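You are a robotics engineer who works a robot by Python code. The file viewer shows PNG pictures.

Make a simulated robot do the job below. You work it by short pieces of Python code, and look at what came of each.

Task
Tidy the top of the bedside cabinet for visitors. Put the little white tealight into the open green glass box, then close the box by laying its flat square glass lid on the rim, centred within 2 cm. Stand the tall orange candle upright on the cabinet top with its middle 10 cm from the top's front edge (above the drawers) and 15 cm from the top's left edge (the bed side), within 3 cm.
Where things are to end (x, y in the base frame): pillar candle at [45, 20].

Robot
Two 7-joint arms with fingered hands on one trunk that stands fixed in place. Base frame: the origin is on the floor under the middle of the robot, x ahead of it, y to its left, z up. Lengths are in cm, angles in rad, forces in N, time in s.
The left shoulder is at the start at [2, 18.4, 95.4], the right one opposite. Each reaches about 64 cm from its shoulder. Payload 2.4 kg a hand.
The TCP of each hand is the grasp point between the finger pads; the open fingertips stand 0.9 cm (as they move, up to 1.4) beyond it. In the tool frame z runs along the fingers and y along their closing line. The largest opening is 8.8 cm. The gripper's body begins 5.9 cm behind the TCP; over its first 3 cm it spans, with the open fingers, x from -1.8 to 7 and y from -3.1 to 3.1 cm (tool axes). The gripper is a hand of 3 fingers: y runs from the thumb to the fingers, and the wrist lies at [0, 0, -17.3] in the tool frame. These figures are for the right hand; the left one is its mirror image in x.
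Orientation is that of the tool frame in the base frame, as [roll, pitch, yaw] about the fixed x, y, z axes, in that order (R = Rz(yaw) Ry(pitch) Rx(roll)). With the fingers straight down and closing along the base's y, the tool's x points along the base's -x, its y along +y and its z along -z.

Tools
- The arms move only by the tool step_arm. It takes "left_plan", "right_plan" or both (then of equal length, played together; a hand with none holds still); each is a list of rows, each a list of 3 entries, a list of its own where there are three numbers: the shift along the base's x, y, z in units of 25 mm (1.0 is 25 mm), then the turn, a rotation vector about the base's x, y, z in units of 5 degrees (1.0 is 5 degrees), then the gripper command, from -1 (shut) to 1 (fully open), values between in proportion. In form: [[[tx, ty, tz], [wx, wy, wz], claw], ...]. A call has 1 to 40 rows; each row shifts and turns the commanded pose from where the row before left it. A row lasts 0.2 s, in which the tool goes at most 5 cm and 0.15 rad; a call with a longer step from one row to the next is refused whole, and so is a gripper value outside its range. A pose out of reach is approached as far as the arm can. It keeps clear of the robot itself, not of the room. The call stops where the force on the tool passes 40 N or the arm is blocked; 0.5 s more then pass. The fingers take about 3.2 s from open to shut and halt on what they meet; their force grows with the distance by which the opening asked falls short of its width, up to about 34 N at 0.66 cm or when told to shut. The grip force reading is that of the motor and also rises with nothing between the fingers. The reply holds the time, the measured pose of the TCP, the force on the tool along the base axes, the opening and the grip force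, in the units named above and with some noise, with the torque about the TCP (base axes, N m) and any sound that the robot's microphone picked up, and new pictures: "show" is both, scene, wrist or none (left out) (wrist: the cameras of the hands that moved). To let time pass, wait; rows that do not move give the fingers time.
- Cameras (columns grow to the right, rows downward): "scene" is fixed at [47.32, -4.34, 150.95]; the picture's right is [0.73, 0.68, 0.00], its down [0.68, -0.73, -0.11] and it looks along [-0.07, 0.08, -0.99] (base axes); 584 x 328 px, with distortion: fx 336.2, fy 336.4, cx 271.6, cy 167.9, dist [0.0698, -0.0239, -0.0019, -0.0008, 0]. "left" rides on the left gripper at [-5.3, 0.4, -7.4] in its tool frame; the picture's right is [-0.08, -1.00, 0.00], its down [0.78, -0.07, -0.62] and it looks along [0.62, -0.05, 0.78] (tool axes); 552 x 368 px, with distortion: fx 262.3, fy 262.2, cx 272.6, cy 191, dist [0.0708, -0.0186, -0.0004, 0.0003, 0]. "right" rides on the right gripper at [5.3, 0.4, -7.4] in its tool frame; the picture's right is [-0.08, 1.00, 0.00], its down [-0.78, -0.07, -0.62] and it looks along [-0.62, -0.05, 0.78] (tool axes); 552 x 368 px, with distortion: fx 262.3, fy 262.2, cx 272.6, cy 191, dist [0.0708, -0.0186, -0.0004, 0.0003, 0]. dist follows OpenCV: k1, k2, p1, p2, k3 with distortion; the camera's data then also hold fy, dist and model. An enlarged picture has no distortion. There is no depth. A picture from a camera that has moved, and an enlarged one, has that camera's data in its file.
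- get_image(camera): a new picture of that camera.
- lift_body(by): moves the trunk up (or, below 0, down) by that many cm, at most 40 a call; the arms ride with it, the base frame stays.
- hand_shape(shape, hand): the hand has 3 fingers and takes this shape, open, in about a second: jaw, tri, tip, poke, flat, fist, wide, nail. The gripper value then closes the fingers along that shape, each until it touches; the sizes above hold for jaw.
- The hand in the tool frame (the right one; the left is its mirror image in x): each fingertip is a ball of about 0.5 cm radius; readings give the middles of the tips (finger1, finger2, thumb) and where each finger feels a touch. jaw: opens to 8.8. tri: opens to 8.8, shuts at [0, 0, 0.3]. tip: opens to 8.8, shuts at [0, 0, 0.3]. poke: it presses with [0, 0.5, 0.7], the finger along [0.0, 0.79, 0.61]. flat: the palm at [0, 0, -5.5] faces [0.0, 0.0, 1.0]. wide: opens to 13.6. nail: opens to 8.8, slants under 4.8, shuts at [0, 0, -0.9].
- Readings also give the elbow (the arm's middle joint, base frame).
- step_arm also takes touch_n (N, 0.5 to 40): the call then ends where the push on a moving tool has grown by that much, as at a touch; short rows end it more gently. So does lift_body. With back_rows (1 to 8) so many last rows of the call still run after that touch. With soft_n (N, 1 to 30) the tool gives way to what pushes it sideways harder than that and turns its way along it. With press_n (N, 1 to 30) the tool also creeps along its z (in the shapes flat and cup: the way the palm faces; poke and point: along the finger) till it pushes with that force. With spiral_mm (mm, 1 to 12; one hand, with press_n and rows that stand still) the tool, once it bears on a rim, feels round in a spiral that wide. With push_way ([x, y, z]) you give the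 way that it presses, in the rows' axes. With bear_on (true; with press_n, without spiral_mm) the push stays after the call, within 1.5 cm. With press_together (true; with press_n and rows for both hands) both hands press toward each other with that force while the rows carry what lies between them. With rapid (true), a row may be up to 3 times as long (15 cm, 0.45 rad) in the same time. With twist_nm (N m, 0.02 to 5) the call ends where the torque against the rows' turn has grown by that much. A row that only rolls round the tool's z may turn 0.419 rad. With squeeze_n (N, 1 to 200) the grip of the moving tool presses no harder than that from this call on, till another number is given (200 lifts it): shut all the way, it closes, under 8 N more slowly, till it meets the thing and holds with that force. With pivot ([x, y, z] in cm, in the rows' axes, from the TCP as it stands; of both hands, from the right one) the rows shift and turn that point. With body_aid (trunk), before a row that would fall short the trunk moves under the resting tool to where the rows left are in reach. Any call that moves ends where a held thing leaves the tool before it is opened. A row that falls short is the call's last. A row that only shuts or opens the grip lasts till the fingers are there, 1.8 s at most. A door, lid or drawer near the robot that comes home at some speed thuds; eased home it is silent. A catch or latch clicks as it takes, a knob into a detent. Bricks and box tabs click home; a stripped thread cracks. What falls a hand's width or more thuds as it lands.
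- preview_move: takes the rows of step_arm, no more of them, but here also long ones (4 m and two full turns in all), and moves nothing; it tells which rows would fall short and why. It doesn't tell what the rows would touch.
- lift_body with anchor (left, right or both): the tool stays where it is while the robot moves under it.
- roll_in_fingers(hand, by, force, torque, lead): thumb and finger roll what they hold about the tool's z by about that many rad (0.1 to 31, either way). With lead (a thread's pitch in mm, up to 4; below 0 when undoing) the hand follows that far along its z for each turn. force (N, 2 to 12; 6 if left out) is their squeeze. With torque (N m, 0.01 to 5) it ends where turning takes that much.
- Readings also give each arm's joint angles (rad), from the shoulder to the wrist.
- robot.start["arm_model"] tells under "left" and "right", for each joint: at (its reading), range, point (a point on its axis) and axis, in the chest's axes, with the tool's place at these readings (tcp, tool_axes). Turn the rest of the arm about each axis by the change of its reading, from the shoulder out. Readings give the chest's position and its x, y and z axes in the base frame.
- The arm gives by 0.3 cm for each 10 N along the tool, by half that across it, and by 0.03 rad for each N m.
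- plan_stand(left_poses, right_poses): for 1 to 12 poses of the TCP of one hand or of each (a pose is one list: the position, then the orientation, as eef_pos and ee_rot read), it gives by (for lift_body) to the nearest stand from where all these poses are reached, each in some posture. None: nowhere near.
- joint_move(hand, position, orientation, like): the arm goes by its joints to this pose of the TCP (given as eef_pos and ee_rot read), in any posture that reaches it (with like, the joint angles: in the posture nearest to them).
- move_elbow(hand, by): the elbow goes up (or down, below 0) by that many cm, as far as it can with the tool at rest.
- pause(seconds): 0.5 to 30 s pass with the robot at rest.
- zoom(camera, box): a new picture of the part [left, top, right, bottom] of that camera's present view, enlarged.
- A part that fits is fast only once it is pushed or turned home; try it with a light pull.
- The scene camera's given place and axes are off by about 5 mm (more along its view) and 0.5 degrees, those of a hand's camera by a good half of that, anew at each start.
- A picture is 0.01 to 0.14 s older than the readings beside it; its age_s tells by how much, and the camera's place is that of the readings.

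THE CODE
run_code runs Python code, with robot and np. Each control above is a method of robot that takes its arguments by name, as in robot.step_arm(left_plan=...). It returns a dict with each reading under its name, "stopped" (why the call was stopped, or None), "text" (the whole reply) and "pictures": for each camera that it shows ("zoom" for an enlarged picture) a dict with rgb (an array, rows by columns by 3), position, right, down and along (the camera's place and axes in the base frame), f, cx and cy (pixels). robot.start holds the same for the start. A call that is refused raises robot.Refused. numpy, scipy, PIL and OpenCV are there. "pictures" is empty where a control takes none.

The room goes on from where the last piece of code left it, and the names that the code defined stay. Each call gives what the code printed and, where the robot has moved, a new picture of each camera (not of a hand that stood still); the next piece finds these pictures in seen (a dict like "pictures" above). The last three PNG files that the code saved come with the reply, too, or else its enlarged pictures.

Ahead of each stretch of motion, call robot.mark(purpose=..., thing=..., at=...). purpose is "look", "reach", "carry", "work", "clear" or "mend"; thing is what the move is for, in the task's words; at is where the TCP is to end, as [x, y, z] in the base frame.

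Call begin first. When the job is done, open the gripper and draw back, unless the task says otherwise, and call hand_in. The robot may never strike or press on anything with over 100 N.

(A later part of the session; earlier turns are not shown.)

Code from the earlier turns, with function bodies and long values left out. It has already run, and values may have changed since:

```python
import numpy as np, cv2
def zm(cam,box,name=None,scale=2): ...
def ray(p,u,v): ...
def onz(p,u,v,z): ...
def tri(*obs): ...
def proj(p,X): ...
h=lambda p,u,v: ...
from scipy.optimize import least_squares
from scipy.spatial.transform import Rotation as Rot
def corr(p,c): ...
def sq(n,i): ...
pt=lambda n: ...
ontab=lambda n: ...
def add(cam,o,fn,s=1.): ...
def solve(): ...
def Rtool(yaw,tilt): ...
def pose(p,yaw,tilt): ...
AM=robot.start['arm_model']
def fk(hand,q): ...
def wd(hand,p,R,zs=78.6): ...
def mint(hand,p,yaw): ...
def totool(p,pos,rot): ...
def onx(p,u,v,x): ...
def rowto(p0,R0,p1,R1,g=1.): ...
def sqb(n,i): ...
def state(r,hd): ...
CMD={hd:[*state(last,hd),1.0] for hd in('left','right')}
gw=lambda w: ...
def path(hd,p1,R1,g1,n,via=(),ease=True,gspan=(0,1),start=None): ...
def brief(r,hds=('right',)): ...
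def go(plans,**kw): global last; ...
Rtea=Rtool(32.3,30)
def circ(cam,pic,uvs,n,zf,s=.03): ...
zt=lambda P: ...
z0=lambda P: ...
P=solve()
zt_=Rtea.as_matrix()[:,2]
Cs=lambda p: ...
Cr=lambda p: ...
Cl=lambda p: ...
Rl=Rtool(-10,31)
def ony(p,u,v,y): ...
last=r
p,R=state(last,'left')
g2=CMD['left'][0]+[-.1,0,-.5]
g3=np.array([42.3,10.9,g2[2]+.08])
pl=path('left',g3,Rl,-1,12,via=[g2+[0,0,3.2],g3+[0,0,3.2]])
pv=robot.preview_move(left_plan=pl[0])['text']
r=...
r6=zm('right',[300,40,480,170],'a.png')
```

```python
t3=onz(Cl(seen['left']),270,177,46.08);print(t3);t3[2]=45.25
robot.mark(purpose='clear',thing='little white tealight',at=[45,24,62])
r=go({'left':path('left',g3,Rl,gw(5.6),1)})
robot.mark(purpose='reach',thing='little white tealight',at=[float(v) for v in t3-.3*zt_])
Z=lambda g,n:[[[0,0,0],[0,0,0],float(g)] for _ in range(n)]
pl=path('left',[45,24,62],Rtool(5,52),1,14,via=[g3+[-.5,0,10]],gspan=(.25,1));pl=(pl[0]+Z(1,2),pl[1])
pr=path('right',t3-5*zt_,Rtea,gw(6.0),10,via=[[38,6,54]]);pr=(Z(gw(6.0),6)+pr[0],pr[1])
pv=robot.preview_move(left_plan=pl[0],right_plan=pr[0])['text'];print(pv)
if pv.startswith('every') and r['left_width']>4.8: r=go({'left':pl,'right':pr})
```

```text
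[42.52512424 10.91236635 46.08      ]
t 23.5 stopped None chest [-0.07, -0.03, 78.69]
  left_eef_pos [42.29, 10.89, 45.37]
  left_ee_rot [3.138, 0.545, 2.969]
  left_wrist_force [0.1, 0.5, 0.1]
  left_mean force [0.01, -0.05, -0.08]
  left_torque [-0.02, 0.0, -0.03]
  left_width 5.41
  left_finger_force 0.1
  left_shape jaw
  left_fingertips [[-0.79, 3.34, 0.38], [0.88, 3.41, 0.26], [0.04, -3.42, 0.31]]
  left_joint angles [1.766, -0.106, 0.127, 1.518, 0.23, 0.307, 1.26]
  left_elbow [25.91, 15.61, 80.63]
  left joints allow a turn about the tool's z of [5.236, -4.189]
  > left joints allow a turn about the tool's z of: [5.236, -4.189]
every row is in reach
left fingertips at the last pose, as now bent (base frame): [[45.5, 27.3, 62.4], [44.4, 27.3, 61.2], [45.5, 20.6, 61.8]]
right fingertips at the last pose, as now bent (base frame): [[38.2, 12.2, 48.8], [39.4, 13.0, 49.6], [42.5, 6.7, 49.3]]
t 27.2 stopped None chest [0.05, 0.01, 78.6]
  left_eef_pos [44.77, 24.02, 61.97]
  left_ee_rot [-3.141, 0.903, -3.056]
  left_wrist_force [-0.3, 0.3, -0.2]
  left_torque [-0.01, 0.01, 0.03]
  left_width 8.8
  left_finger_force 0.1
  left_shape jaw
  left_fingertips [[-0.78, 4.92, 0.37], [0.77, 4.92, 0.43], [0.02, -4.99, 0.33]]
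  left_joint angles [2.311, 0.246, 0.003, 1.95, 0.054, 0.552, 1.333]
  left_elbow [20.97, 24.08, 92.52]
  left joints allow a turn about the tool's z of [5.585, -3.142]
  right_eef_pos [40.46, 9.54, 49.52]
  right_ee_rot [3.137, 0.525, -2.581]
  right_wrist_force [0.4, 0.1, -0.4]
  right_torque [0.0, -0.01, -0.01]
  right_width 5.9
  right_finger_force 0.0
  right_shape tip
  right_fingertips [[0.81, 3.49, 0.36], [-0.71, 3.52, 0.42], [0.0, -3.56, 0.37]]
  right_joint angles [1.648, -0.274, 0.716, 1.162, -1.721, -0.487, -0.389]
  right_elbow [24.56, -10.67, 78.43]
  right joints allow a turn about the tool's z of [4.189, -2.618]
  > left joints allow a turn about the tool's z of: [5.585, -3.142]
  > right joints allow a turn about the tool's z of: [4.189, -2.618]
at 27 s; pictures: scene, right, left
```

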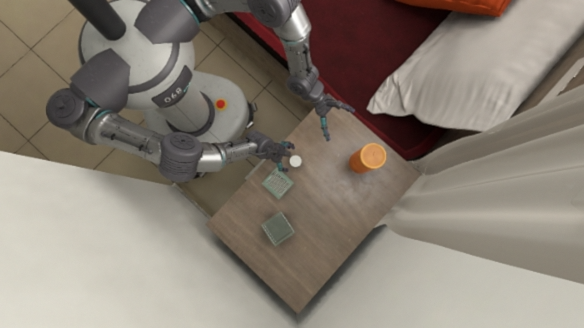

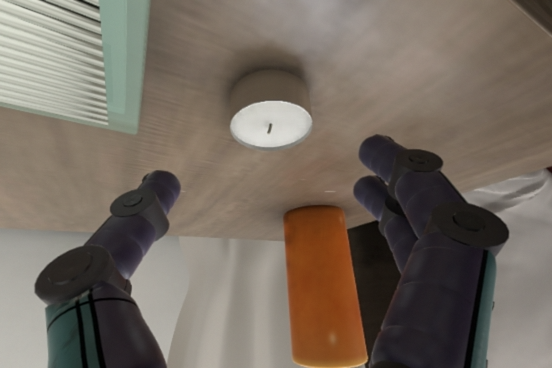

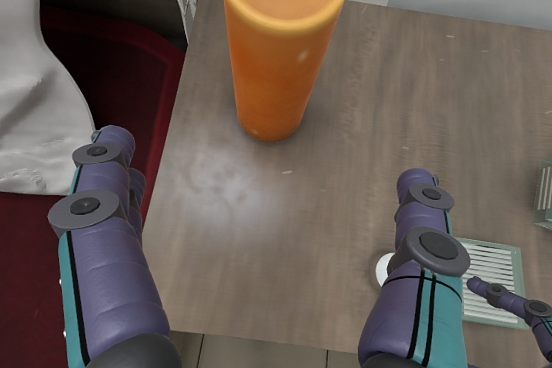

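```python
print(onz(Cr(seen['right']),271,127,46.08))
g=np.array([42.5,10.92,45.33])-.25*zt_
robot.mark(purpose='reach',thing='little white tealight',at=[float(v) for v in g])
r=go({'right':path('right',g,Rtea,gw(6.0),6)},touch_n=3)
r7=zm('right',[130,80,430,280],'a.png')
```

```text
[42.31284877 10.89671368 46.08      ]
t 29.4 stopped None chest [0.05, 0.01, 78.6]
  right_eef_pos [42.42, 10.71, 45.56]
  right_ee_rot [3.137, 0.525, -2.581]
  right_wrist_force [0.9, -0.2, 0.8]
  right_torque [0.0, 0.02, -0.01]
  right_width 5.9
  right_finger_force 0.0
  right_shape tip
  right_fingertips [[0.81, 3.49, 0.36], [-0.71, 3.52, 0.42], [0.0, -3.56, 0.37]]
  right_joint angles [1.354, -0.361, 0.763, 0.691, -1.52, -0.513, -0.826]
  right_elbow [22.62, -8.17, 72.02]
  right joints allow a turn about the tool's z of [3.84, -2.094]
  > right joints allow a turn about the tool's z of: [3.84, -2.094]
at 29 s; pictures: scene, right, a.png
```

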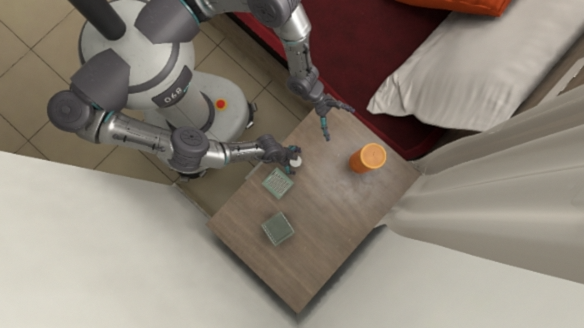

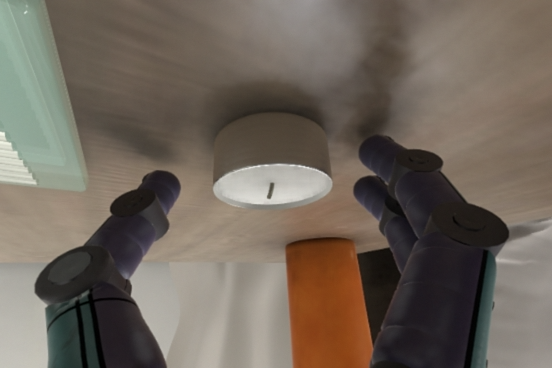

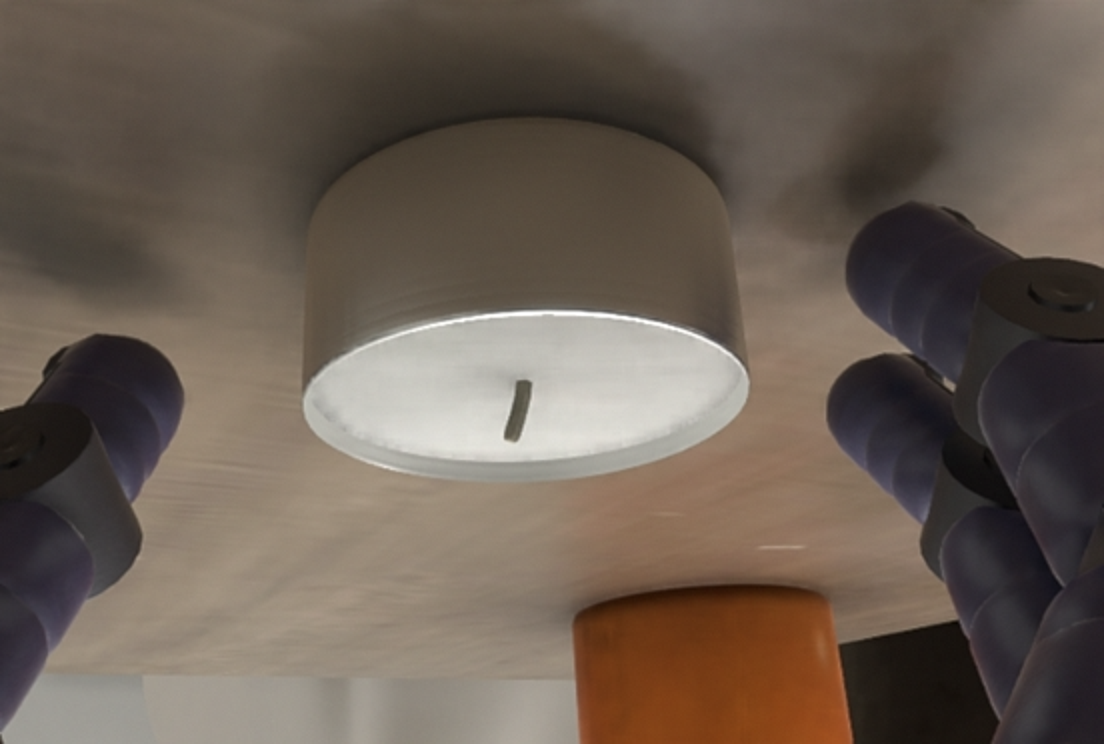

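```python
g=g+[0,0,-.15]
r=go({'right':path('right',g,Rtea,-1,1)[0:1][0:0] or (path('right',g,Rtea,-1,1)[0]+Z(-1,1),[g,Rtea,-1])},squeeze_n=8)
r7=zm('right',[0,60,552,368],'a.png');s7=zm('scene',[255,130,335,185],'b.png');st7=last
```

```text
t 30.3 stopped None chest [0.05, 0.01, 78.6]
  right_eef_pos [42.55, 10.75, 45.33]
  right_ee_rot [3.137, 0.525, -2.581]
  right_wrist_force [0.8, -0.4, 0.3]
  right_torque [0.04, -0.03, 0.02]
  right_width 4.72
  right_finger_force 0.0
  right_shape tip
  right_fingertips [[0.77, 2.63, 0.38], [-0.8, 2.65, 0.46], [-0.03, -2.98, 0.32]]
  right_joint angles [1.346, -0.363, 0.763, 0.679, -1.517, -0.513, -0.834]
  right_elbow [22.58, -8.32, 71.85]
  right joints allow a turn about the tool's z of [3.84, -2.094]
  > right joints allow a turn about the tool's z of: [3.84, -2.094]
at 31 s; pictures: scene, right, a.png, b.png
```

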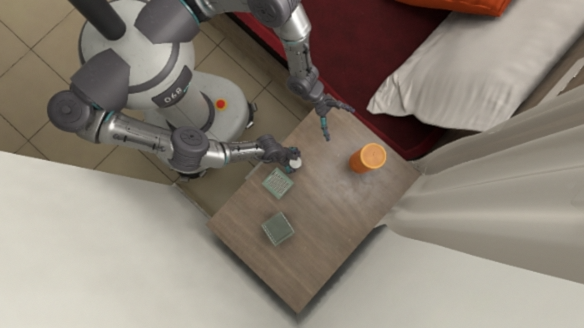

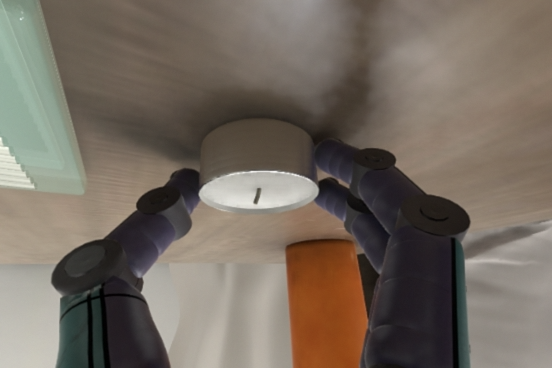

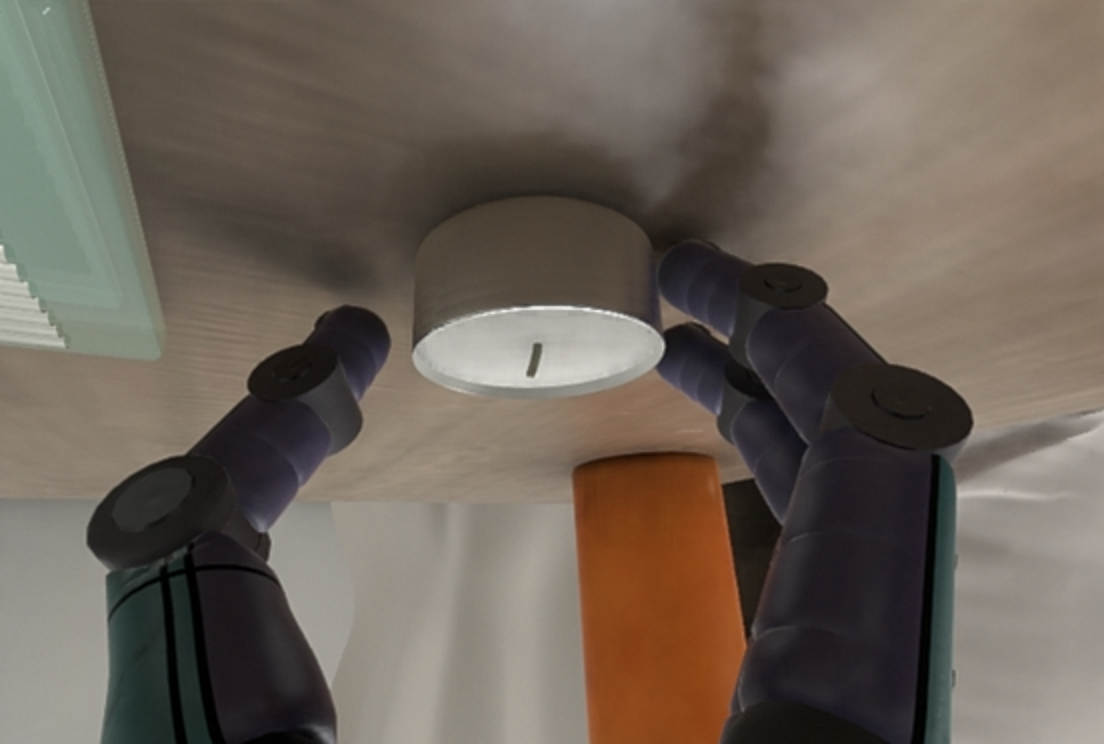

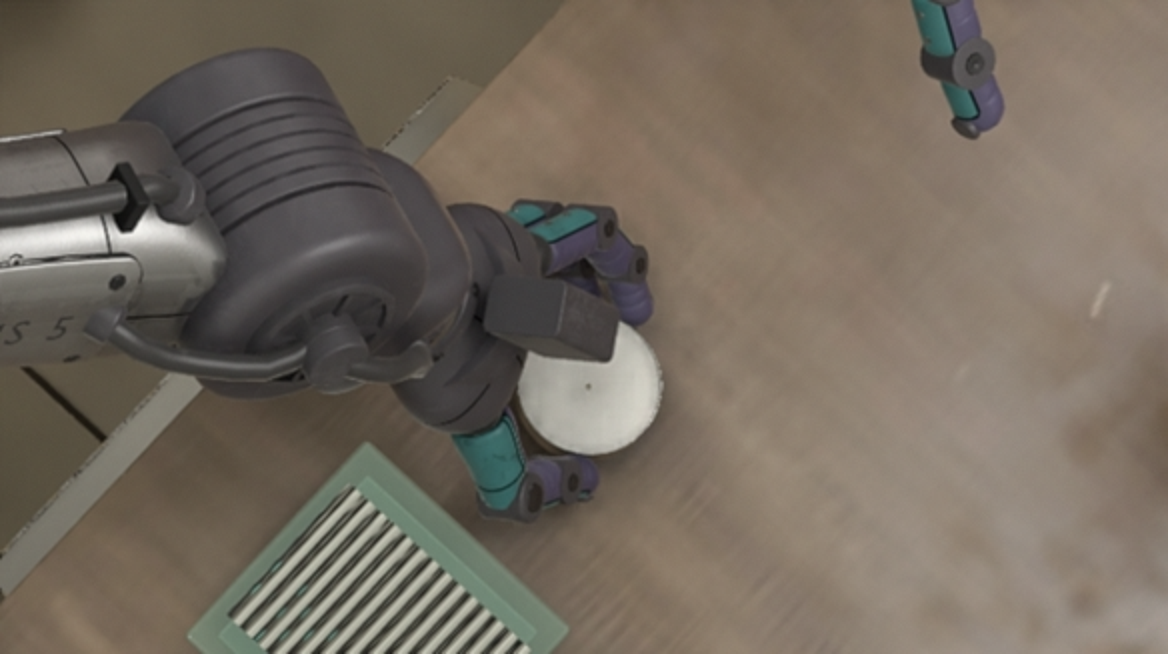

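```python
r7=zm('right',[0,60,552,368],'a.png');s7=zm('scene',[255,130,335,185],'b.png');sb3=zm('scene',[245,208,312,248],'c.png')
```

```text
at 31 s; pictures: a.png, b.png, c.png
```

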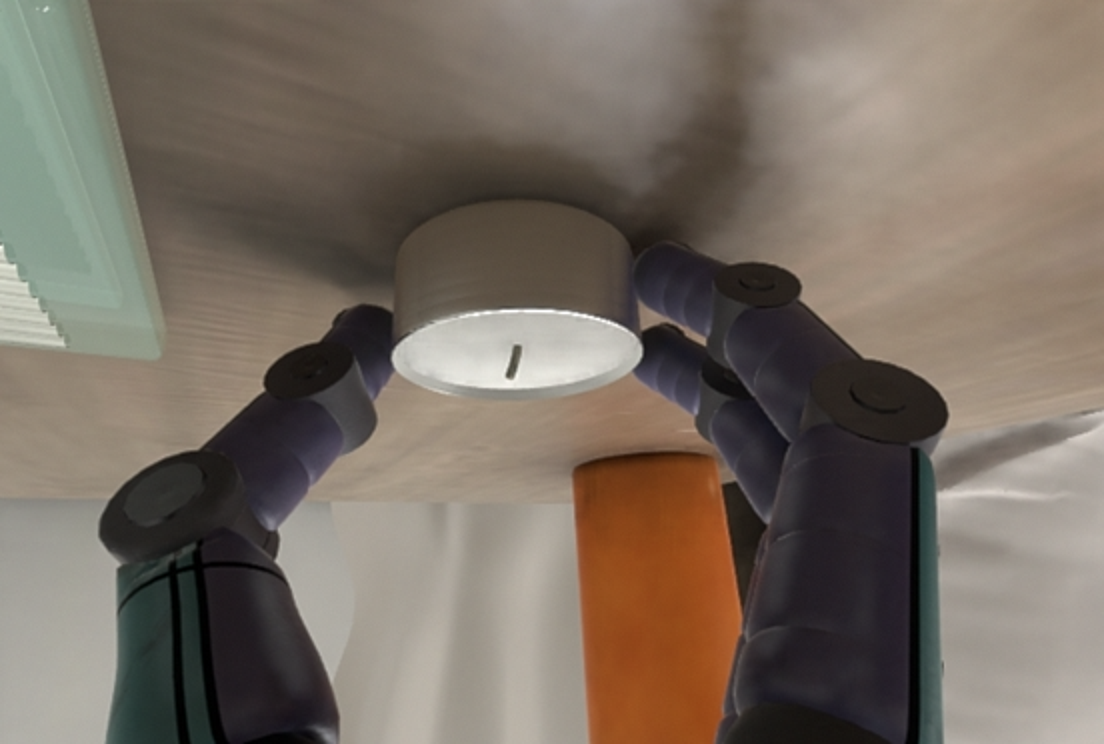

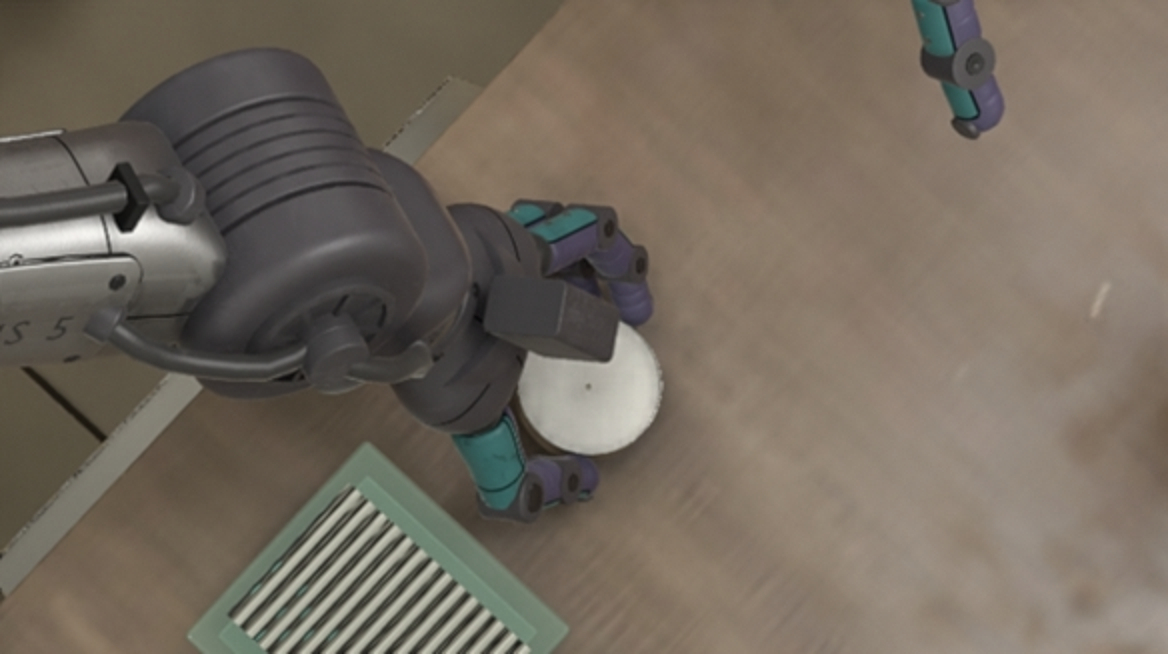

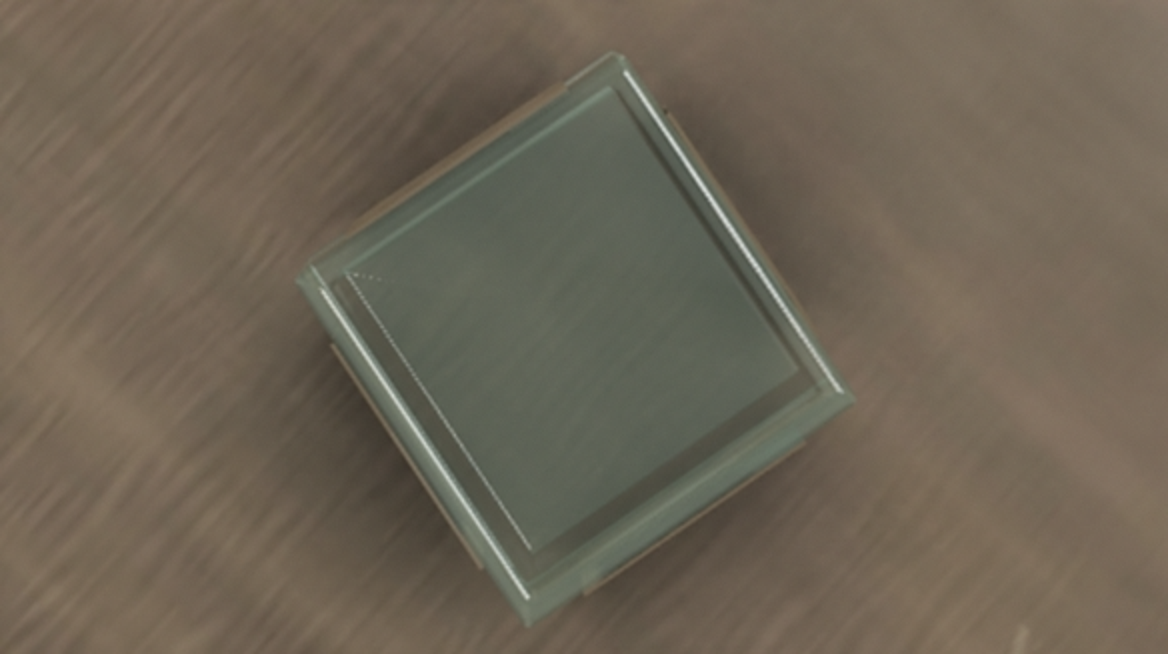

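```python
p7,R7=state(st7,'right')
T=totool(Cr(r7),st7['right_eef_pos'],st7['right_ee_rot']);TS=totool(Cs(s7),st7['right_eef_pos'],st7['right_ee_rot']);print(T['position'])
print('thumb',onx(*h(T,366,337),0),onx(*h(T,310,370),.7),onx(*h(T,165,495),.85))
print('f1',onx(*h(T,668,277),.8),onx(*h(T,760,283),1.45),onx(*h(T,877,393),1.6))
print('scene thumb',onx(*h(TS,580,472),0),onx(*h(TS,572,482),-.7),onx(*h(TS,532,495),-.85))
print('scene f2',onx(*h(TS,634,306),-.8),onx(*h(TS,641,265),-1.45),onx(*h(TS,608,228),-1.6))
print('tea centre',R7.inv().apply(onz(*h(Cs(s7),591,386),46.08)-p7), R7.inv().apply(tri(h(Cs(s7),589,386),h(Cr(r7),517,350))[0]-p7))
def model(op):
    S=[]
    for x,pts,rs in [(0,[(-2.6,.2),(-3.2,-1.3),(-3.85,-3.7),(-2.3,-6.5)],[.55,.62,.75,.8]),(.8,[(1.9,.2),(2.75,-1.3),(3.25,-3.7),(2.2,-6.5)],[.5,.56,.68,.7]),(-.8,[(1.9,.2),(2.75,-1.3),(3.25,-3.7),(2.2,-6.5)],[.5,.56,.68,.7])]:
        pts=np.array(pts);pts[:,0]+=np.sign(pts[:,0])*op*np.array([1,.85,.35,0])
        for i in range(3):
            for s in np.linspace(0,1,7): S.append([x,*(pts[i]*(1-s)+pts[i+1]*s),rs[i]*(1-s)+rs[i+1]*s])
    return np.array(S)
bx=P['box'];Rb=Rot.from_euler('z',bx[5])
def clear(p,R,op):
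    S=model(op);X=Rb.inv().apply(p+R.apply(S[:,:3])-bx[:3])
    dh=np.minimum(3.27-abs(X[:,0]),3.14-abs(X[:,1]));dh2=np.where(dh>0,dh,np.where(dh>-.4,0,-dh-.4))
    d=np.where(X[:,2]>0,np.hypot(dh2,X[:,2]),dh)-S[:,3]
    c=Rb.inv().apply(p+R.apply([0,-.3,.25])-bx[:3])
    return min(d.min(),3.27-abs(c[0])-1.9,3.14-abs(c[1])-1.9)
from scipy.optimize import minimize
for yaw in (-12.8,20,26,32.3,38,45):
  for tilt in(26,30):
    out=[]
    for d in (1,1.5,2,2.5,3,4):
        R=Rtool(yaw,tilt);o=minimize(lambda v:-clear(np.array([v[0],v[1],bx[2]-d]),R,.3),bx[:2]+[.3,.2],method='Nelder-Mead',options=dict(initial_simplex=bx[:2]+np.array([[0,0],[.8,0],[0,.8]])))
        out.append((d,round(-o.fun,2),o.x.round(2).tolist(),wd('right',[*o.x,bx[2]-d],R)))
    print(yaw,tilt,[(a,float(b),c,e) for a,b,c,e in out])
```

```text
[ 4.98597408  0.50411403 -6.86257139]
thumb [ 0.   -2.7   0.04] [ 0.7  -2.81 -1.56] [ 0.85 -3.54 -3.52]
f1 [ 0.8   1.92 -0.13] [ 1.45  2.7  -1.45] [ 1.6   3.03 -3.48]
scene thumb [-0.   -2.45  0.64] [-0.7  -2.95 -1.05] [-0.85 -3.7  -3.38]
scene f2 [-0.8   2.13  0.46] [-1.45  3.   -0.83] [-1.6   3.42 -3.32]
tea centre [-0.50062934 -0.29808091 -0.57812794] [-0.2492744  -0.29590173 -0.23833681]
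-12.8 26 [(1, -0.63, [53.32, -8.08], 47.29), (1.5, -0.72, [52.96, -7.99], 47.12), (2, -0.9, [53.29, -8.04], 47.55), (2.5, -0.99, [53.23, -8.01], 47.66), (3, -1.18, [53.14, -7.96], 47.74), (4, -1.23, [52.69, -7.81], 47.7)]
-12.8 30 [(1, -0.63, [53.33, -8.09], 46.56), (1.5, -0.81, [52.9, -7.96], 46.34), (2, -0.9, [53.26, -8.03], 46.81), (2.5, -1.03, [53.09, -8.02], 46.82), (3, -1.18, [53.0, -7.93], 46.92), (4, -1.23, [52.83, -7.84], 47.13)]
20 26 [(1, -0.27, [53.03, -7.84], 46.4), (1.5, -0.45, [52.85, -7.75], 46.39), (2, -0.55, [52.97, -7.68], 46.67), (2.5, -0.64, [53.61, -7.73], 47.41), (3, -0.83, [53.82, -7.59], 47.78), (4, -0.92, [53.45, -7.41], 47.79)]
20 30 [(1, -0.28, [52.69, -7.7], 45.27), (1.5, -0.45, [53.17, -7.76], 45.86), (2, -0.55, [53.57, -7.75], 46.38), (2.5, -0.7, [53.81, -7.75], 46.77), (3, -0.85, [53.57, -7.44], 46.77), (4, -0.95, [53.61, -7.35], 47.16)]
26 26 [(1, -0.13, [53.04, -7.85], 46.59), (1.5, -0.29, [53.21, -7.82], 46.9), (2, -0.41, [53.26, -7.71], 47.1), (2.5, -0.56, [53.22, -7.54], 47.24), (3, -0.68, [53.61, -7.51], 47.76), (4, -0.78, [53.73, -7.44], 48.21)]
26 30 [(1, -0.13, [53.11, -7.81], 45.85), (1.5, -0.3, [53.07, -7.71], 45.97), (2, -0.46, [53.65, -7.67], 46.67), (2.5, -0.61, [53.85, -7.57], 47.03), (3, -0.71, [53.72, -7.44], 47.1), (4, -0.82, [53.81, -7.35], 47.53)]
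32.3 26 [(1, 0.06, [53.07, -7.87], 46.89), (1.5, -0.11, [53.22, -7.79], 47.18), (2, -0.25, [53.36, -7.68], 47.48), (2.5, -0.38, [53.51, -7.58], 47.78), (3, -0.5, [53.69, -7.51], 48.12), (4, -0.6, [53.74, -7.41], 48.49)]
32.3 30 [(1, -0.0, [53.14, -7.82], 46.19), (1.5, -0.15, [53.31, -7.71], 46.52), (2, -0.29, [53.48, -7.59], 46.84), (2.5, -0.42, [53.63, -7.49], 47.16), (3, -0.55, [53.71, -7.38], 47.4), (4, -0.64, [53.81, -7.31], 47.84)]
38 26 [(1, -0.11, [53.01, -7.77], 47.18), (1.5, -0.23, [53.05, -8.02], 47.33), (2, -0.33, [53.21, -7.8], 47.65), (2.5, -0.47, [53.39, -7.63], 47.99), (3, -0.58, [53.5, -7.61], 48.25), (4, -0.58, [53.57, -7.33], 48.66)]
38 30 [(1, -0.13, [52.98, -8.16], 46.39), (1.5, -0.27, [53.18, -7.88], 46.75), (2, -0.41, [53.41, -7.48], 47.17), (2.5, -0.7, [53.26, -8.1], 47.11), (3, -0.62, [53.64, -7.4], 47.72), (4, -0.62, [53.68, -7.24], 48.1)]
45 26 [(1, -0.28, [52.82, -8.06], 47.47), (1.5, -0.41, [52.97, -7.81], 47.78), (2, -0.49, [53.0, -8.08], 47.92), (2.5, -0.57, [53.09, -8.02], 48.16), (3, -0.73, [53.24, -8.09], 48.45), (4, -0.73, [53.39, -7.47], 48.96)]
45 30 [(1, -0.31, [52.93, -7.84], 46.96), (1.5, -0.41, [52.99, -7.95], 47.15), (2, -0.53, [53.05, -7.98], 47.36), (2.5, -0.68, [53.23, -8.1], 47.67), (3, -0.77, [53.39, -7.8], 48.01), (4, -0.77, [53.43, -7.62], 48.39)]
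at 31 s; pictures: none, as the robot has not moved
```

```python
CH=np.array([0.05,0.0,78.6])
def jac(hd,q):
    m=AM[hd];pts=np.array(m['point']+[m['tcp']],float);ax=np.array(m['axis'],float);R=np.array(m['tool_axes'],float).T
    for i in range(7):
        Q=cv2.Rodrigues(ax[i]/np.linalg.norm(ax[i])*(q[i]-m['at'][i]))[0]
        pts[i+1:]=(pts[i+1:]-pts[i])@Q.T+pts[i];ax[i+1:]=ax[i+1:]@Q.T;R=Q@R
    J=np.vstack([np.cross(ax,pts[7]-pts[:7]).T/100,ax.T]);return pts+CH,Rot.from_matrix(R),J
def sim(hd,q,rows,W=np.ones(7),start=None):
    q=np.array(q,float);pts,R,_=jac(hd,q);p=pts[7].copy();lim=np.array(AM[hd]['range']);E=[]
    if start: p,R=np.array(start[0],float),start[1]
    for row in rows:
        for k in range(3):
            p=p+np.array(row[0])*2.5/3;R=Rot.from_rotvec(np.array(row[1])*np.radians(5)/3)*R
            for it in range(2):
                pts,Rc,J=jac(hd,q);e=np.r_[(p-pts[7])/100,(R*Rc.inv()).as_rotvec()];w=W.copy()
                dq=w*(J.T@np.linalg.solve((J*w)@J.T+1e-6*np.eye(6),e))
                bad=(q+dq<lim[:,0])|(q+dq>lim[:,1])
                if bad.any(): w[bad]=0;dq=w*(J.T@np.linalg.solve((J*w)@J.T+1e-6*np.eye(6),e))
                q=q+dq
        E.append(jac(hd,q)[0][3])
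    return q,np.array(E)
R0_=Rtool(0,0)
data=[([2.466,0.07,0.466,1.913,-0.536,-0.702,-0.808],path('right',[40.2,9.22,51.2],Rtea,0,14,via=[[38,4,60]],start=[np.array([31.22,-8.85,63.06]),R0_,0])[0],[1.826,-0.41,0.478,1.232,-1.44,-0.288,-0.367]),
([1.826,-0.41,0.478,1.232,-1.44,-0.288,-0.367],path('right',[42.7,10.85,45.8],Rtea,0,8,start=[np.array([40.2,9.22,51.2]),Rtea,0])[0],[1.384,-0.393,0.665,0.675,-1.374,-0.48,-0.866]),
([1.384,-0.393,0.665,0.675,-1.374,-0.48,-0.866],path('right',[38,-1.5,54],Rtea,0,13,via=[[39,8.5,54]],start=[np.array([42.7,10.85,45.8]),Rtea,0])[0],[1.936,0.131,0.663,1.798,-2.18,-0.468,-0.007]),
([2.016,0.014,0.534,1.796,-2.286,-0.347,0.229],path('right',[40.4,9.57,49.58],Rtea,0,10,via=[[38,6,54]],start=[np.array([38,-1.5,54.]),Rtea,0])[0],[1.648,-0.274,0.716,1.162,-1.721,-0.487,-0.389])]
for q0,rows,q1 in data:
    q,E=sim('right',q0,rows);print(q.round(2),np.round(q1,2),E[-1].round(1),jac('right',q1)[0][3].round(1))
Rin=Rtool(32.3,32)
pr=path('right',[52.9,-7.95,53.3],Rin,-1,16,via=[g+[0,0,9],[50,-3,56]])
q,E=sim('right',last['right_joint angles'],pr[0]);print(q.round(2));print(E.round(1))
```

```text
[ 1.83 -0.4   0.5   1.24 -1.45 -0.31 -0.37] [ 1.83 -0.41  0.48  1.23 -1.44 -0.29 -0.37] [23.4 -8.  82. ] [23.4 -7.8 81.8]
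[ 1.38 -0.41  0.62  0.64 -1.31 -0.47 -0.9 ] [ 1.38 -0.39  0.66  0.68 -1.37 -0.48 -0.87] [22.5 -7.5 72.4] [22.7 -7.8 72.6]
[ 2.    0.05  0.57  1.8  -2.24 -0.38  0.14] [ 1.94  0.13  0.66  1.8  -2.18 -0.47 -0.01] [ 24.7 -18.2  86.7] [ 25.1 -20.   85.2]
[ 1.73 -0.4   0.5   1.15 -1.49 -0.32 -0.38] [ 1.65 -0.27  0.72  1.16 -1.72 -0.49 -0.39] [23.7 -7.9 79.8] [ 24.7 -10.3  78.4]
[ 1.48  0.19  1.11  0.72 -1.19 -0.63 -1.69]
[[ 23.2  -8.5  72.8]
 [ 23.6  -8.9  74. ]
 [ 24.1  -9.5  75.2]
 [ 24.6 -10.3  76.5]
 [ 25.  -11.4  77.7]
 [ 25.4 -12.7  78.6]
 [ 25.7 -14.1  79.2]
 [ 25.9 -15.7  79.5]
 [ 26.  -17.2  79.4]
 [ 26.1 -18.5  79.1]
 [ 26.1 -19.6  78.5]
 [ 26.  -20.3  77.7]
 [ 25.9 -20.7  77. ]
 [ 25.9 -20.8  76.3]
 [ 25.8 -20.8  75.7]
 [ 25.8 -20.7  75.3]]
at 31 s; pictures: none, as the robot has not moved
```

```python
def ik(hd,p,R,q0,q3):
    def res(q):
        pts,Rc,_=jac(hd,q);return np.r_[pts[7]-p,30*(R*Rc.inv()).as_rotvec(),2*(q[2]-q3)]
    lim=np.array(AM[hd]['range']);o=least_squares(res,np.clip(q0,lim[:,0]+.01,lim[:,1]-.01),bounds=(lim[:,0],lim[:,1]));return o.x,o.cost
up=np.array([44.5,6.0,53.8]);over=np.array([52.7,-8.05,53.6])
prU=path('right',up,Rtea,-1,7,via=[g+[0,0,5.5]])
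qU,E=sim('right',last['right_joint angles'],prU[0]);print(qU.round(2),E[-1])
qB,c=ik('right',over,Rin,[1.7,-.1,0.1,.72,-.3,-.4,-1.5],0.15);print(qB.round(2),c)
for s in np.linspace(0,1,9):
    pts,R,_=jac('right',qU+(qB-qU)*s);print(pts[7].round(1),pts[3].round(1),np.degrees((R*Rtea.inv()).as_rotvec()).round(1))
q,E=sim('right',qB,path('right',[53.12,-7.83,49.9],Rin,-1,5,start=[over,Rin,-1])[0]);print(q.round(2),E[-1])
```

```text
[ 1.71 -0.11  0.82  1.14 -1.49 -0.53 -0.76] [ 25.59040516 -13.80934844  80.167554  ]
[ 1.71 -0.07  0.15  0.79  0.29 -0.44 -2.3 ] 1.8021922195412614e-27
[44.6  5.9 53.8] [ 25.6 -13.8  80.2] [ 0.2 -0.   0. ]
[45.   3.6 52.5] [ 25.7 -14.1  80. ] [-2.   3.3 -0.1]
[45.4  1.5 51.6] [ 25.7 -14.4  79.9] [-3.2  5.8 -0.3]
[46.1 -0.4 51.1] [ 25.8 -14.7  79.8] [-3.3  7.4 -0.4]
[46.9 -2.1 51. ] [ 25.8 -15.   79.7] [-2.8  7.9 -0.4]
[48.  -3.7 51.1] [ 25.9 -15.3  79.6] [-1.9  7.2 -0.4]
[49.4 -5.2 51.6] [ 25.9 -15.6  79.5] [-0.8  5.4 -0.4]
[51.  -6.6 52.5] [ 25.9 -16.   79.4] [ 0.3  2.4 -0.2]
[52.7 -8.  53.6] [ 26.  -16.3  79.4] [ 1.1 -1.7  0. ]
[ 1.49 -0.1   0.12  0.48  0.27 -0.53 -2.28] [ 25.50870351 -15.7324485   74.11348272]
at 31 s; pictures: none, as the robot has not moved
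```

```python
up=np.array([45,5.0,57.5]);over=np.array([52.7,-8.05,55])
robot.mark(purpose='carry',thing='little white tealight',at=[53.1,-7.8,49.9])
prU=path('right',up,Rtea,-1,8,via=[g+[0,0,7]])
r=go({'right':prU})
qU=np.array(r['right_joint angles']);qB,c=ik('right',over,Rin,qB,0.2);print(qB.round(2),c)
tr=np.array([jac('right',qU+(qB-qU)*s)[0][[7,3]].ravel() for s in np.linspace(0,1,9)]);print(tr.round(1))
if not r['stopped'] and r['right_width']>3 and tr[:,2].min()>53:
    r=robot.joint_move(hand='right',position=[float(v) for v in over],orientation=[float(v) for v in Rin.as_euler('xyz')],like=[float(v) for v in qB]);brief(r);last=r
    CMD['right']=[over,Rin,-1]
s8=zm('scene',[228,190,328,255],'a.png')
```

```text
t 32.8 stopped None chest [-0.05, 0.05, 78.74]
  right_eef_pos [45.05, 4.72, 57.42]
  right_ee_rot [3.137, 0.527, -2.579]
  right_wrist_force [0.7, 0.0, -0.3]
  right_torque [0.02, 0.01, -0.01]
  right_width 3.14
  right_finger_force 8.0
  right_shape tip
  right_fingertips [[0.78, 1.88, 0.39], [-0.87, 1.82, 0.27], [0.03, -2.4, 0.35]]
  right_touch [[0.68, 1.6, 0.41], [-0.69, 1.46, 0.3], [0.02, -2.05, 0.26]]
  right_joint angles [1.801, -0.042, 0.876, 1.213, -1.443, -0.592, -0.827]
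  right_elbow [25.38, -15.26, 82.39]
  right joints allow a turn about the tool's z of [4.712, -2.094]
  > right joints allow a turn about the tool's z of: [4.712, -2.094]
[ 1.76 -0.05  0.2   0.83  0.19 -0.44 -2.25] 1.8484237826702886e-28
[[ 45.1   4.9  57.3  25.6 -15.4  82.4]
 [ 45.3   2.9  55.8  25.7 -15.5  82.1]
 [ 45.7   1.   54.7  25.7 -15.7  81.9]
 [ 46.3  -0.6  53.9  25.8 -15.8  81.6]
 [ 47.1  -2.2  53.5  25.8 -16.   81.4]
 [ 48.2  -3.7  53.4  25.8 -16.1  81.2]
 [ 49.5  -5.1  53.6  25.9 -16.3  81. ]
 [ 51.   -6.6  54.2  25.9 -16.5  80.8]
 [ 52.7  -8.   55.   25.9 -16.7  80.6]]
t 35.1 stopped None chest [-0.04, 0.04, 78.72]
  right_eef_pos [52.71, -7.88, 54.89]
  right_ee_rot [3.138, 0.558, -2.58]
  right_wrist_force [0.1, 0.4, -0.5]
  right_torque [-0.01, 0.02, 0.02]
  right_width 3.14
  right_finger_force 8.1
  right_shape tip
  right_fingertips [[0.78, 1.88, 0.39], [-0.87, 1.82, 0.27], [0.03, -2.4, 0.35]]
  right_touch [[0.74, 1.56, 0.37], [-0.74, 1.5, 0.29], [-0.01, -2.1, 0.31]]
  right_joint angles [1.754, -0.038, 0.227, 0.827, 0.138, -0.445, -2.217]
  right_elbow [25.81, -16.7, 80.41]
at 35 s; pictures: scene, right, a.png
```

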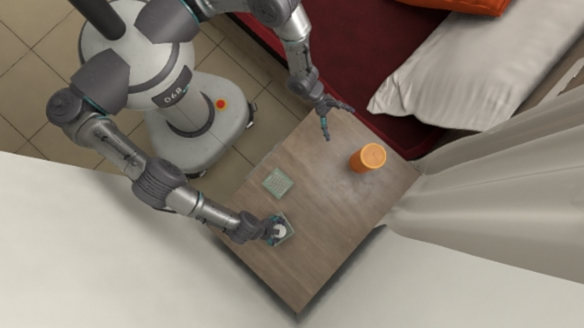

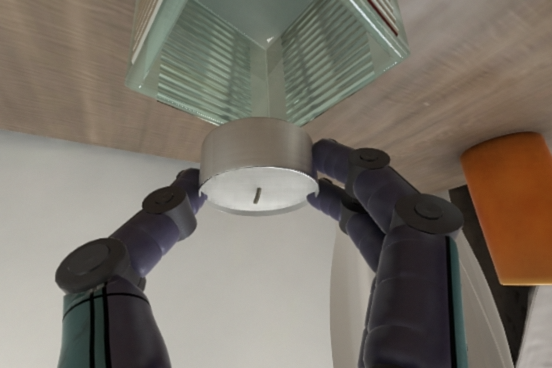

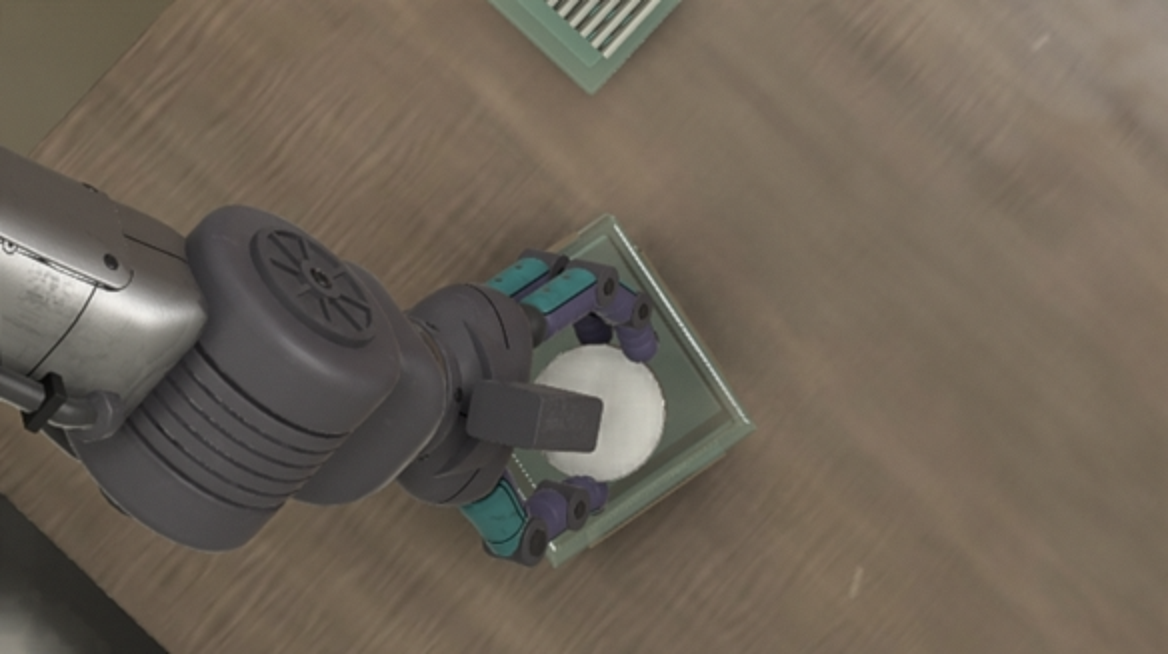

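```python
p8,R8=state(last,'right');R8p=seen['right']
tob=lambda X:Rb.inv().apply(np.array(X)-bx[:3]).round(2)
for n,uv,t in [('f1',(593,327),last['right_fingertips'][0]),('f2',(638,345),last['right_fingertips'][1]),('th',(589,496),last['right_fingertips'][2]),('tea',(597,413),[-.3,-.3,-.25]),('thD',(580,510),[-.7,-3.1,-1.2]),('thM',(535,546),[-.85,-3.8,-3.6]),('f2D',(642,312),[-1.45,2.75,-1.2]),('f2M',(608,287),[-1.6,3.25,-3.6])]:
    X=p8+R8.apply(t);print(n,tob(X),tob(onz(*h(Cs(s8),*uv),X[2])))
for i,uv in[(0,(610,213)),(2,(555,568)),(3,(756,428))]:print(tob(onz(*h(Cs(s8),*uv),bx[2])))
print([proj(Cr(R8p),sq('box',i)(P)).round(0) for i in range(4)])
print(tob(tri((Cr(R8p),411,53),h(Cs(s8),610,213))[0]),tob(tri((Cr(R8p),124,87),h(Cs(s8),555,568))[0]))
r8=zm('right',[100,0,440,226],'a.png')
```

```text
f1 [-1.46  1.27  3.02] [-1.54  1.3   3.02]
f2 [-0.47  2.18  3.99] [-0.48  2.06  3.99]
th [ 2.01 -1.31  3.43] [ 2.21 -1.42  3.43]
tea [0.49 0.14 4.12] [0.41 0.07 4.12]
thD [ 2.36 -1.95  5.13] [ 2.23 -1.77  5.13]
thM [ 2.06 -3.26  7.25] [ 2.15 -3.2   7.25]
f2D [-1.33  2.63  5.55] [-1.24  2.66  5.55]
f2M [-2.49  2.16  7.67] [-2.42  2.28  7.67]
[-3.82  3.53 -0.  ]
[ 3.64 -3.52 -0.  ]
[ 3.64  3.52 -0.  ]
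[array([416.,  57.]), array([ 249., -152.]), array([131.,  87.]), array([274., 145.])]
[-3.69  3.51 -0.23] [ 3.67 -3.63  0.08]
at 35 s; pictures: a.png
```

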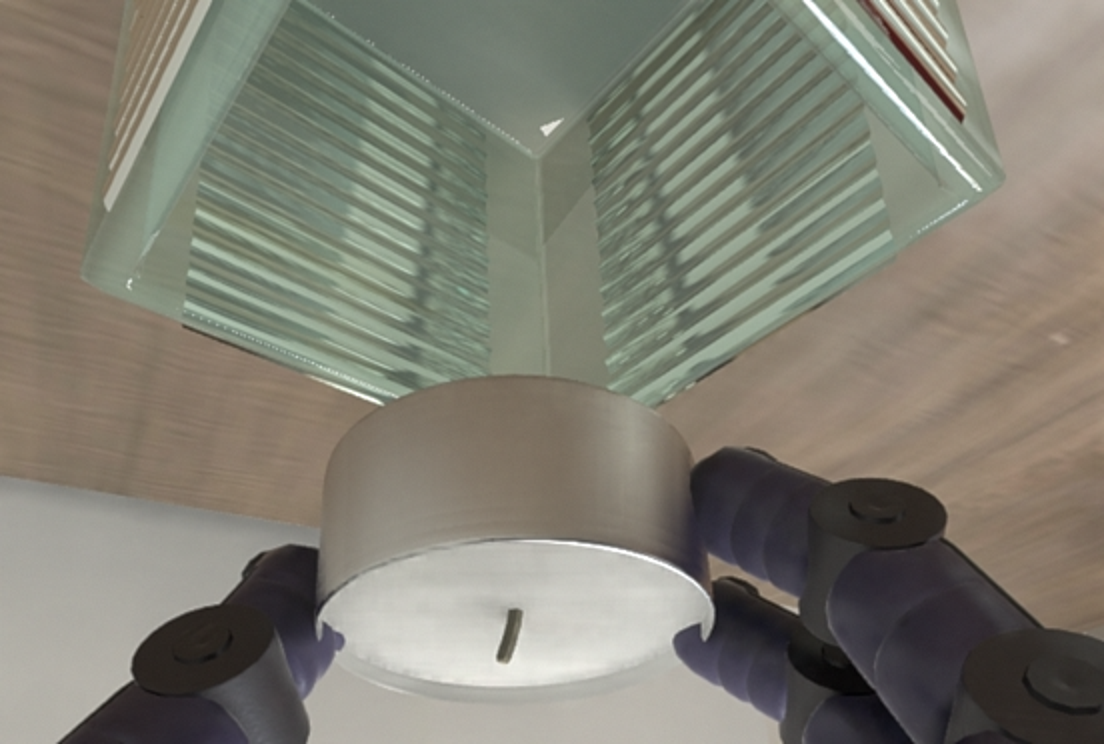

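```python
inb=over+[.27,0,-4.75]
robot.mark(purpose='carry',thing='little white tealight',at=[float(v) for v in inb])
pr=path('right',inb,Rin,-1,7)
pv=robot.preview_move(right_plan=pr[0])['text'];print(pv)
if pv.startswith('every'): r=go({'right':pr},touch_n=2.5)
s8=zm('scene',[228,190,328,255],'a.png')
```

```text
every row is in reach
right fingertips at the last pose, as now bent (base frame): [[51.6, -6.7, 49.5], [52.7, -6.1, 50.4], [54.4, -10.0, 50.0]]
t 37.5 stopped None chest [-0.04, 0.04, 78.72]
  right_eef_pos [53.05, -8.15, 50.24]
  right_ee_rot [3.139, 0.56, -2.581]
  right_wrist_force [-0.7, -0.1, 0.6]
  right_torque [0.01, -0.01, 0.02]
  right_width 3.14
  right_finger_force 7.5
  right_shape tip
  right_fingertips [[0.78, 1.88, 0.39], [-0.87, 1.82, 0.27], [0.03, -2.4, 0.35]]
  right_touch [[0.72, 1.59, 0.4], [-0.69, 1.47, 0.38], [0.03, -2.12, 0.35]]
  right_joint angles [1.522, -0.063, 0.232, 0.546, 0.119, -0.496, -2.231]
  right_elbow [25.85, -16.27, 74.86]
  right joints allow a turn about the tool's z of [5.585, -0.873]
  > right joints allow a turn about the tool's z of: [5.585, -0.873]
at 37 s; pictures: scene, right, a.png
```

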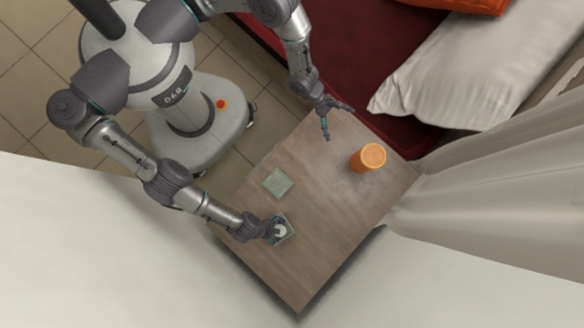

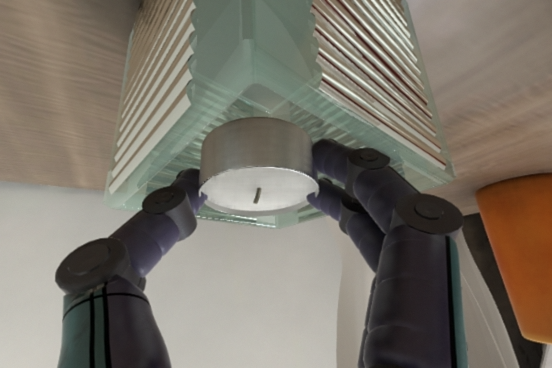

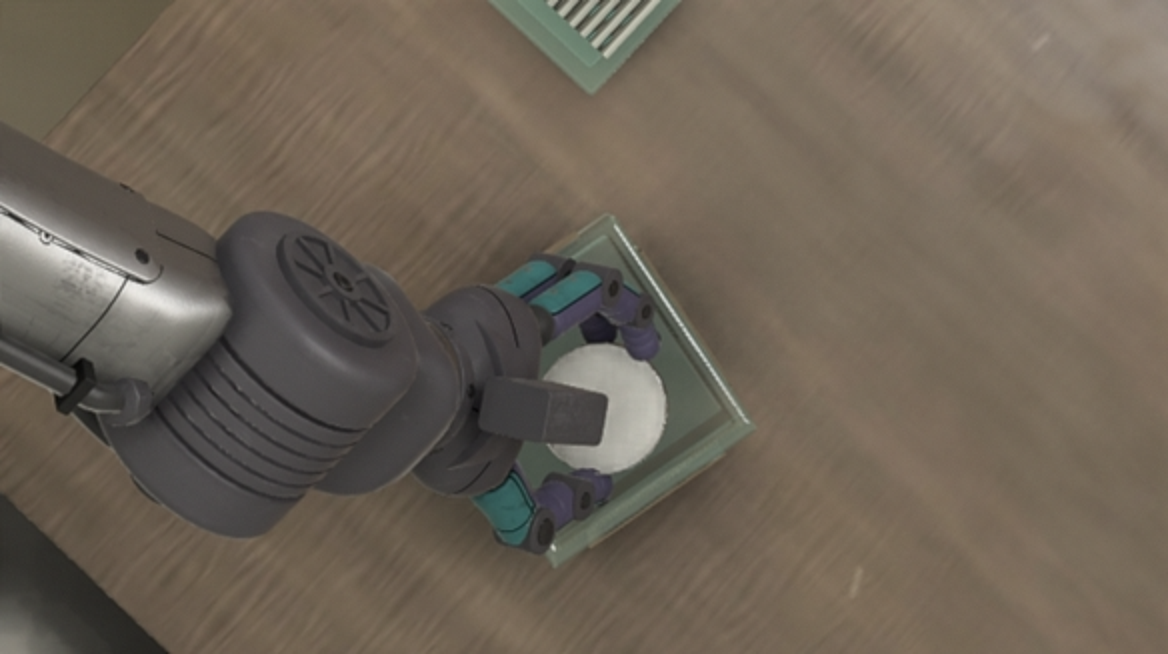

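```python
robot.mark(purpose='clear',thing='little white tealight',at=[float(v) for v in inb])
r=go({'right':(Z(gw(4.15),2),[inb,Rin,gw(4.15)])})
s8=zm('scene',[228,190,328,255],'a.png')
```

```text
t 39.1 stopped None chest [-0.05, 0.05, 78.72]
  right_eef_pos [53.03, -8.13, 50.27]
  right_ee_rot [3.139, 0.56, -2.581]
  right_wrist_force [-2.2, 0.4, 0.1]
  right_mean force [-0.68, 0.0, -0.12]
  right_torque [0.06, 0.06, -0.05]
  right_width 3.87
  right_finger_force 0.1
  right_shape tip
  right_fingertips [[0.82, 2.33, 0.43], [-0.77, 2.34, 0.4], [-0.02, -2.68, 0.35]]
  right_touch [[1.19, 3.52, -1.25], [-1.11, 2.81, 0.42], [-0.36, -3.1, 0.83]]
  right_joint angles [1.524, -0.063, 0.232, 0.55, 0.119, -0.496, -2.229]
  right_elbow [25.85, -16.27, 74.86]
  right joints allow a turn about the tool's z of [5.585, -0.873]
  > right joints allow a turn about the tool's z of: [5.585, -0.873]
at 39 s; pictures: scene, right, a.png
```

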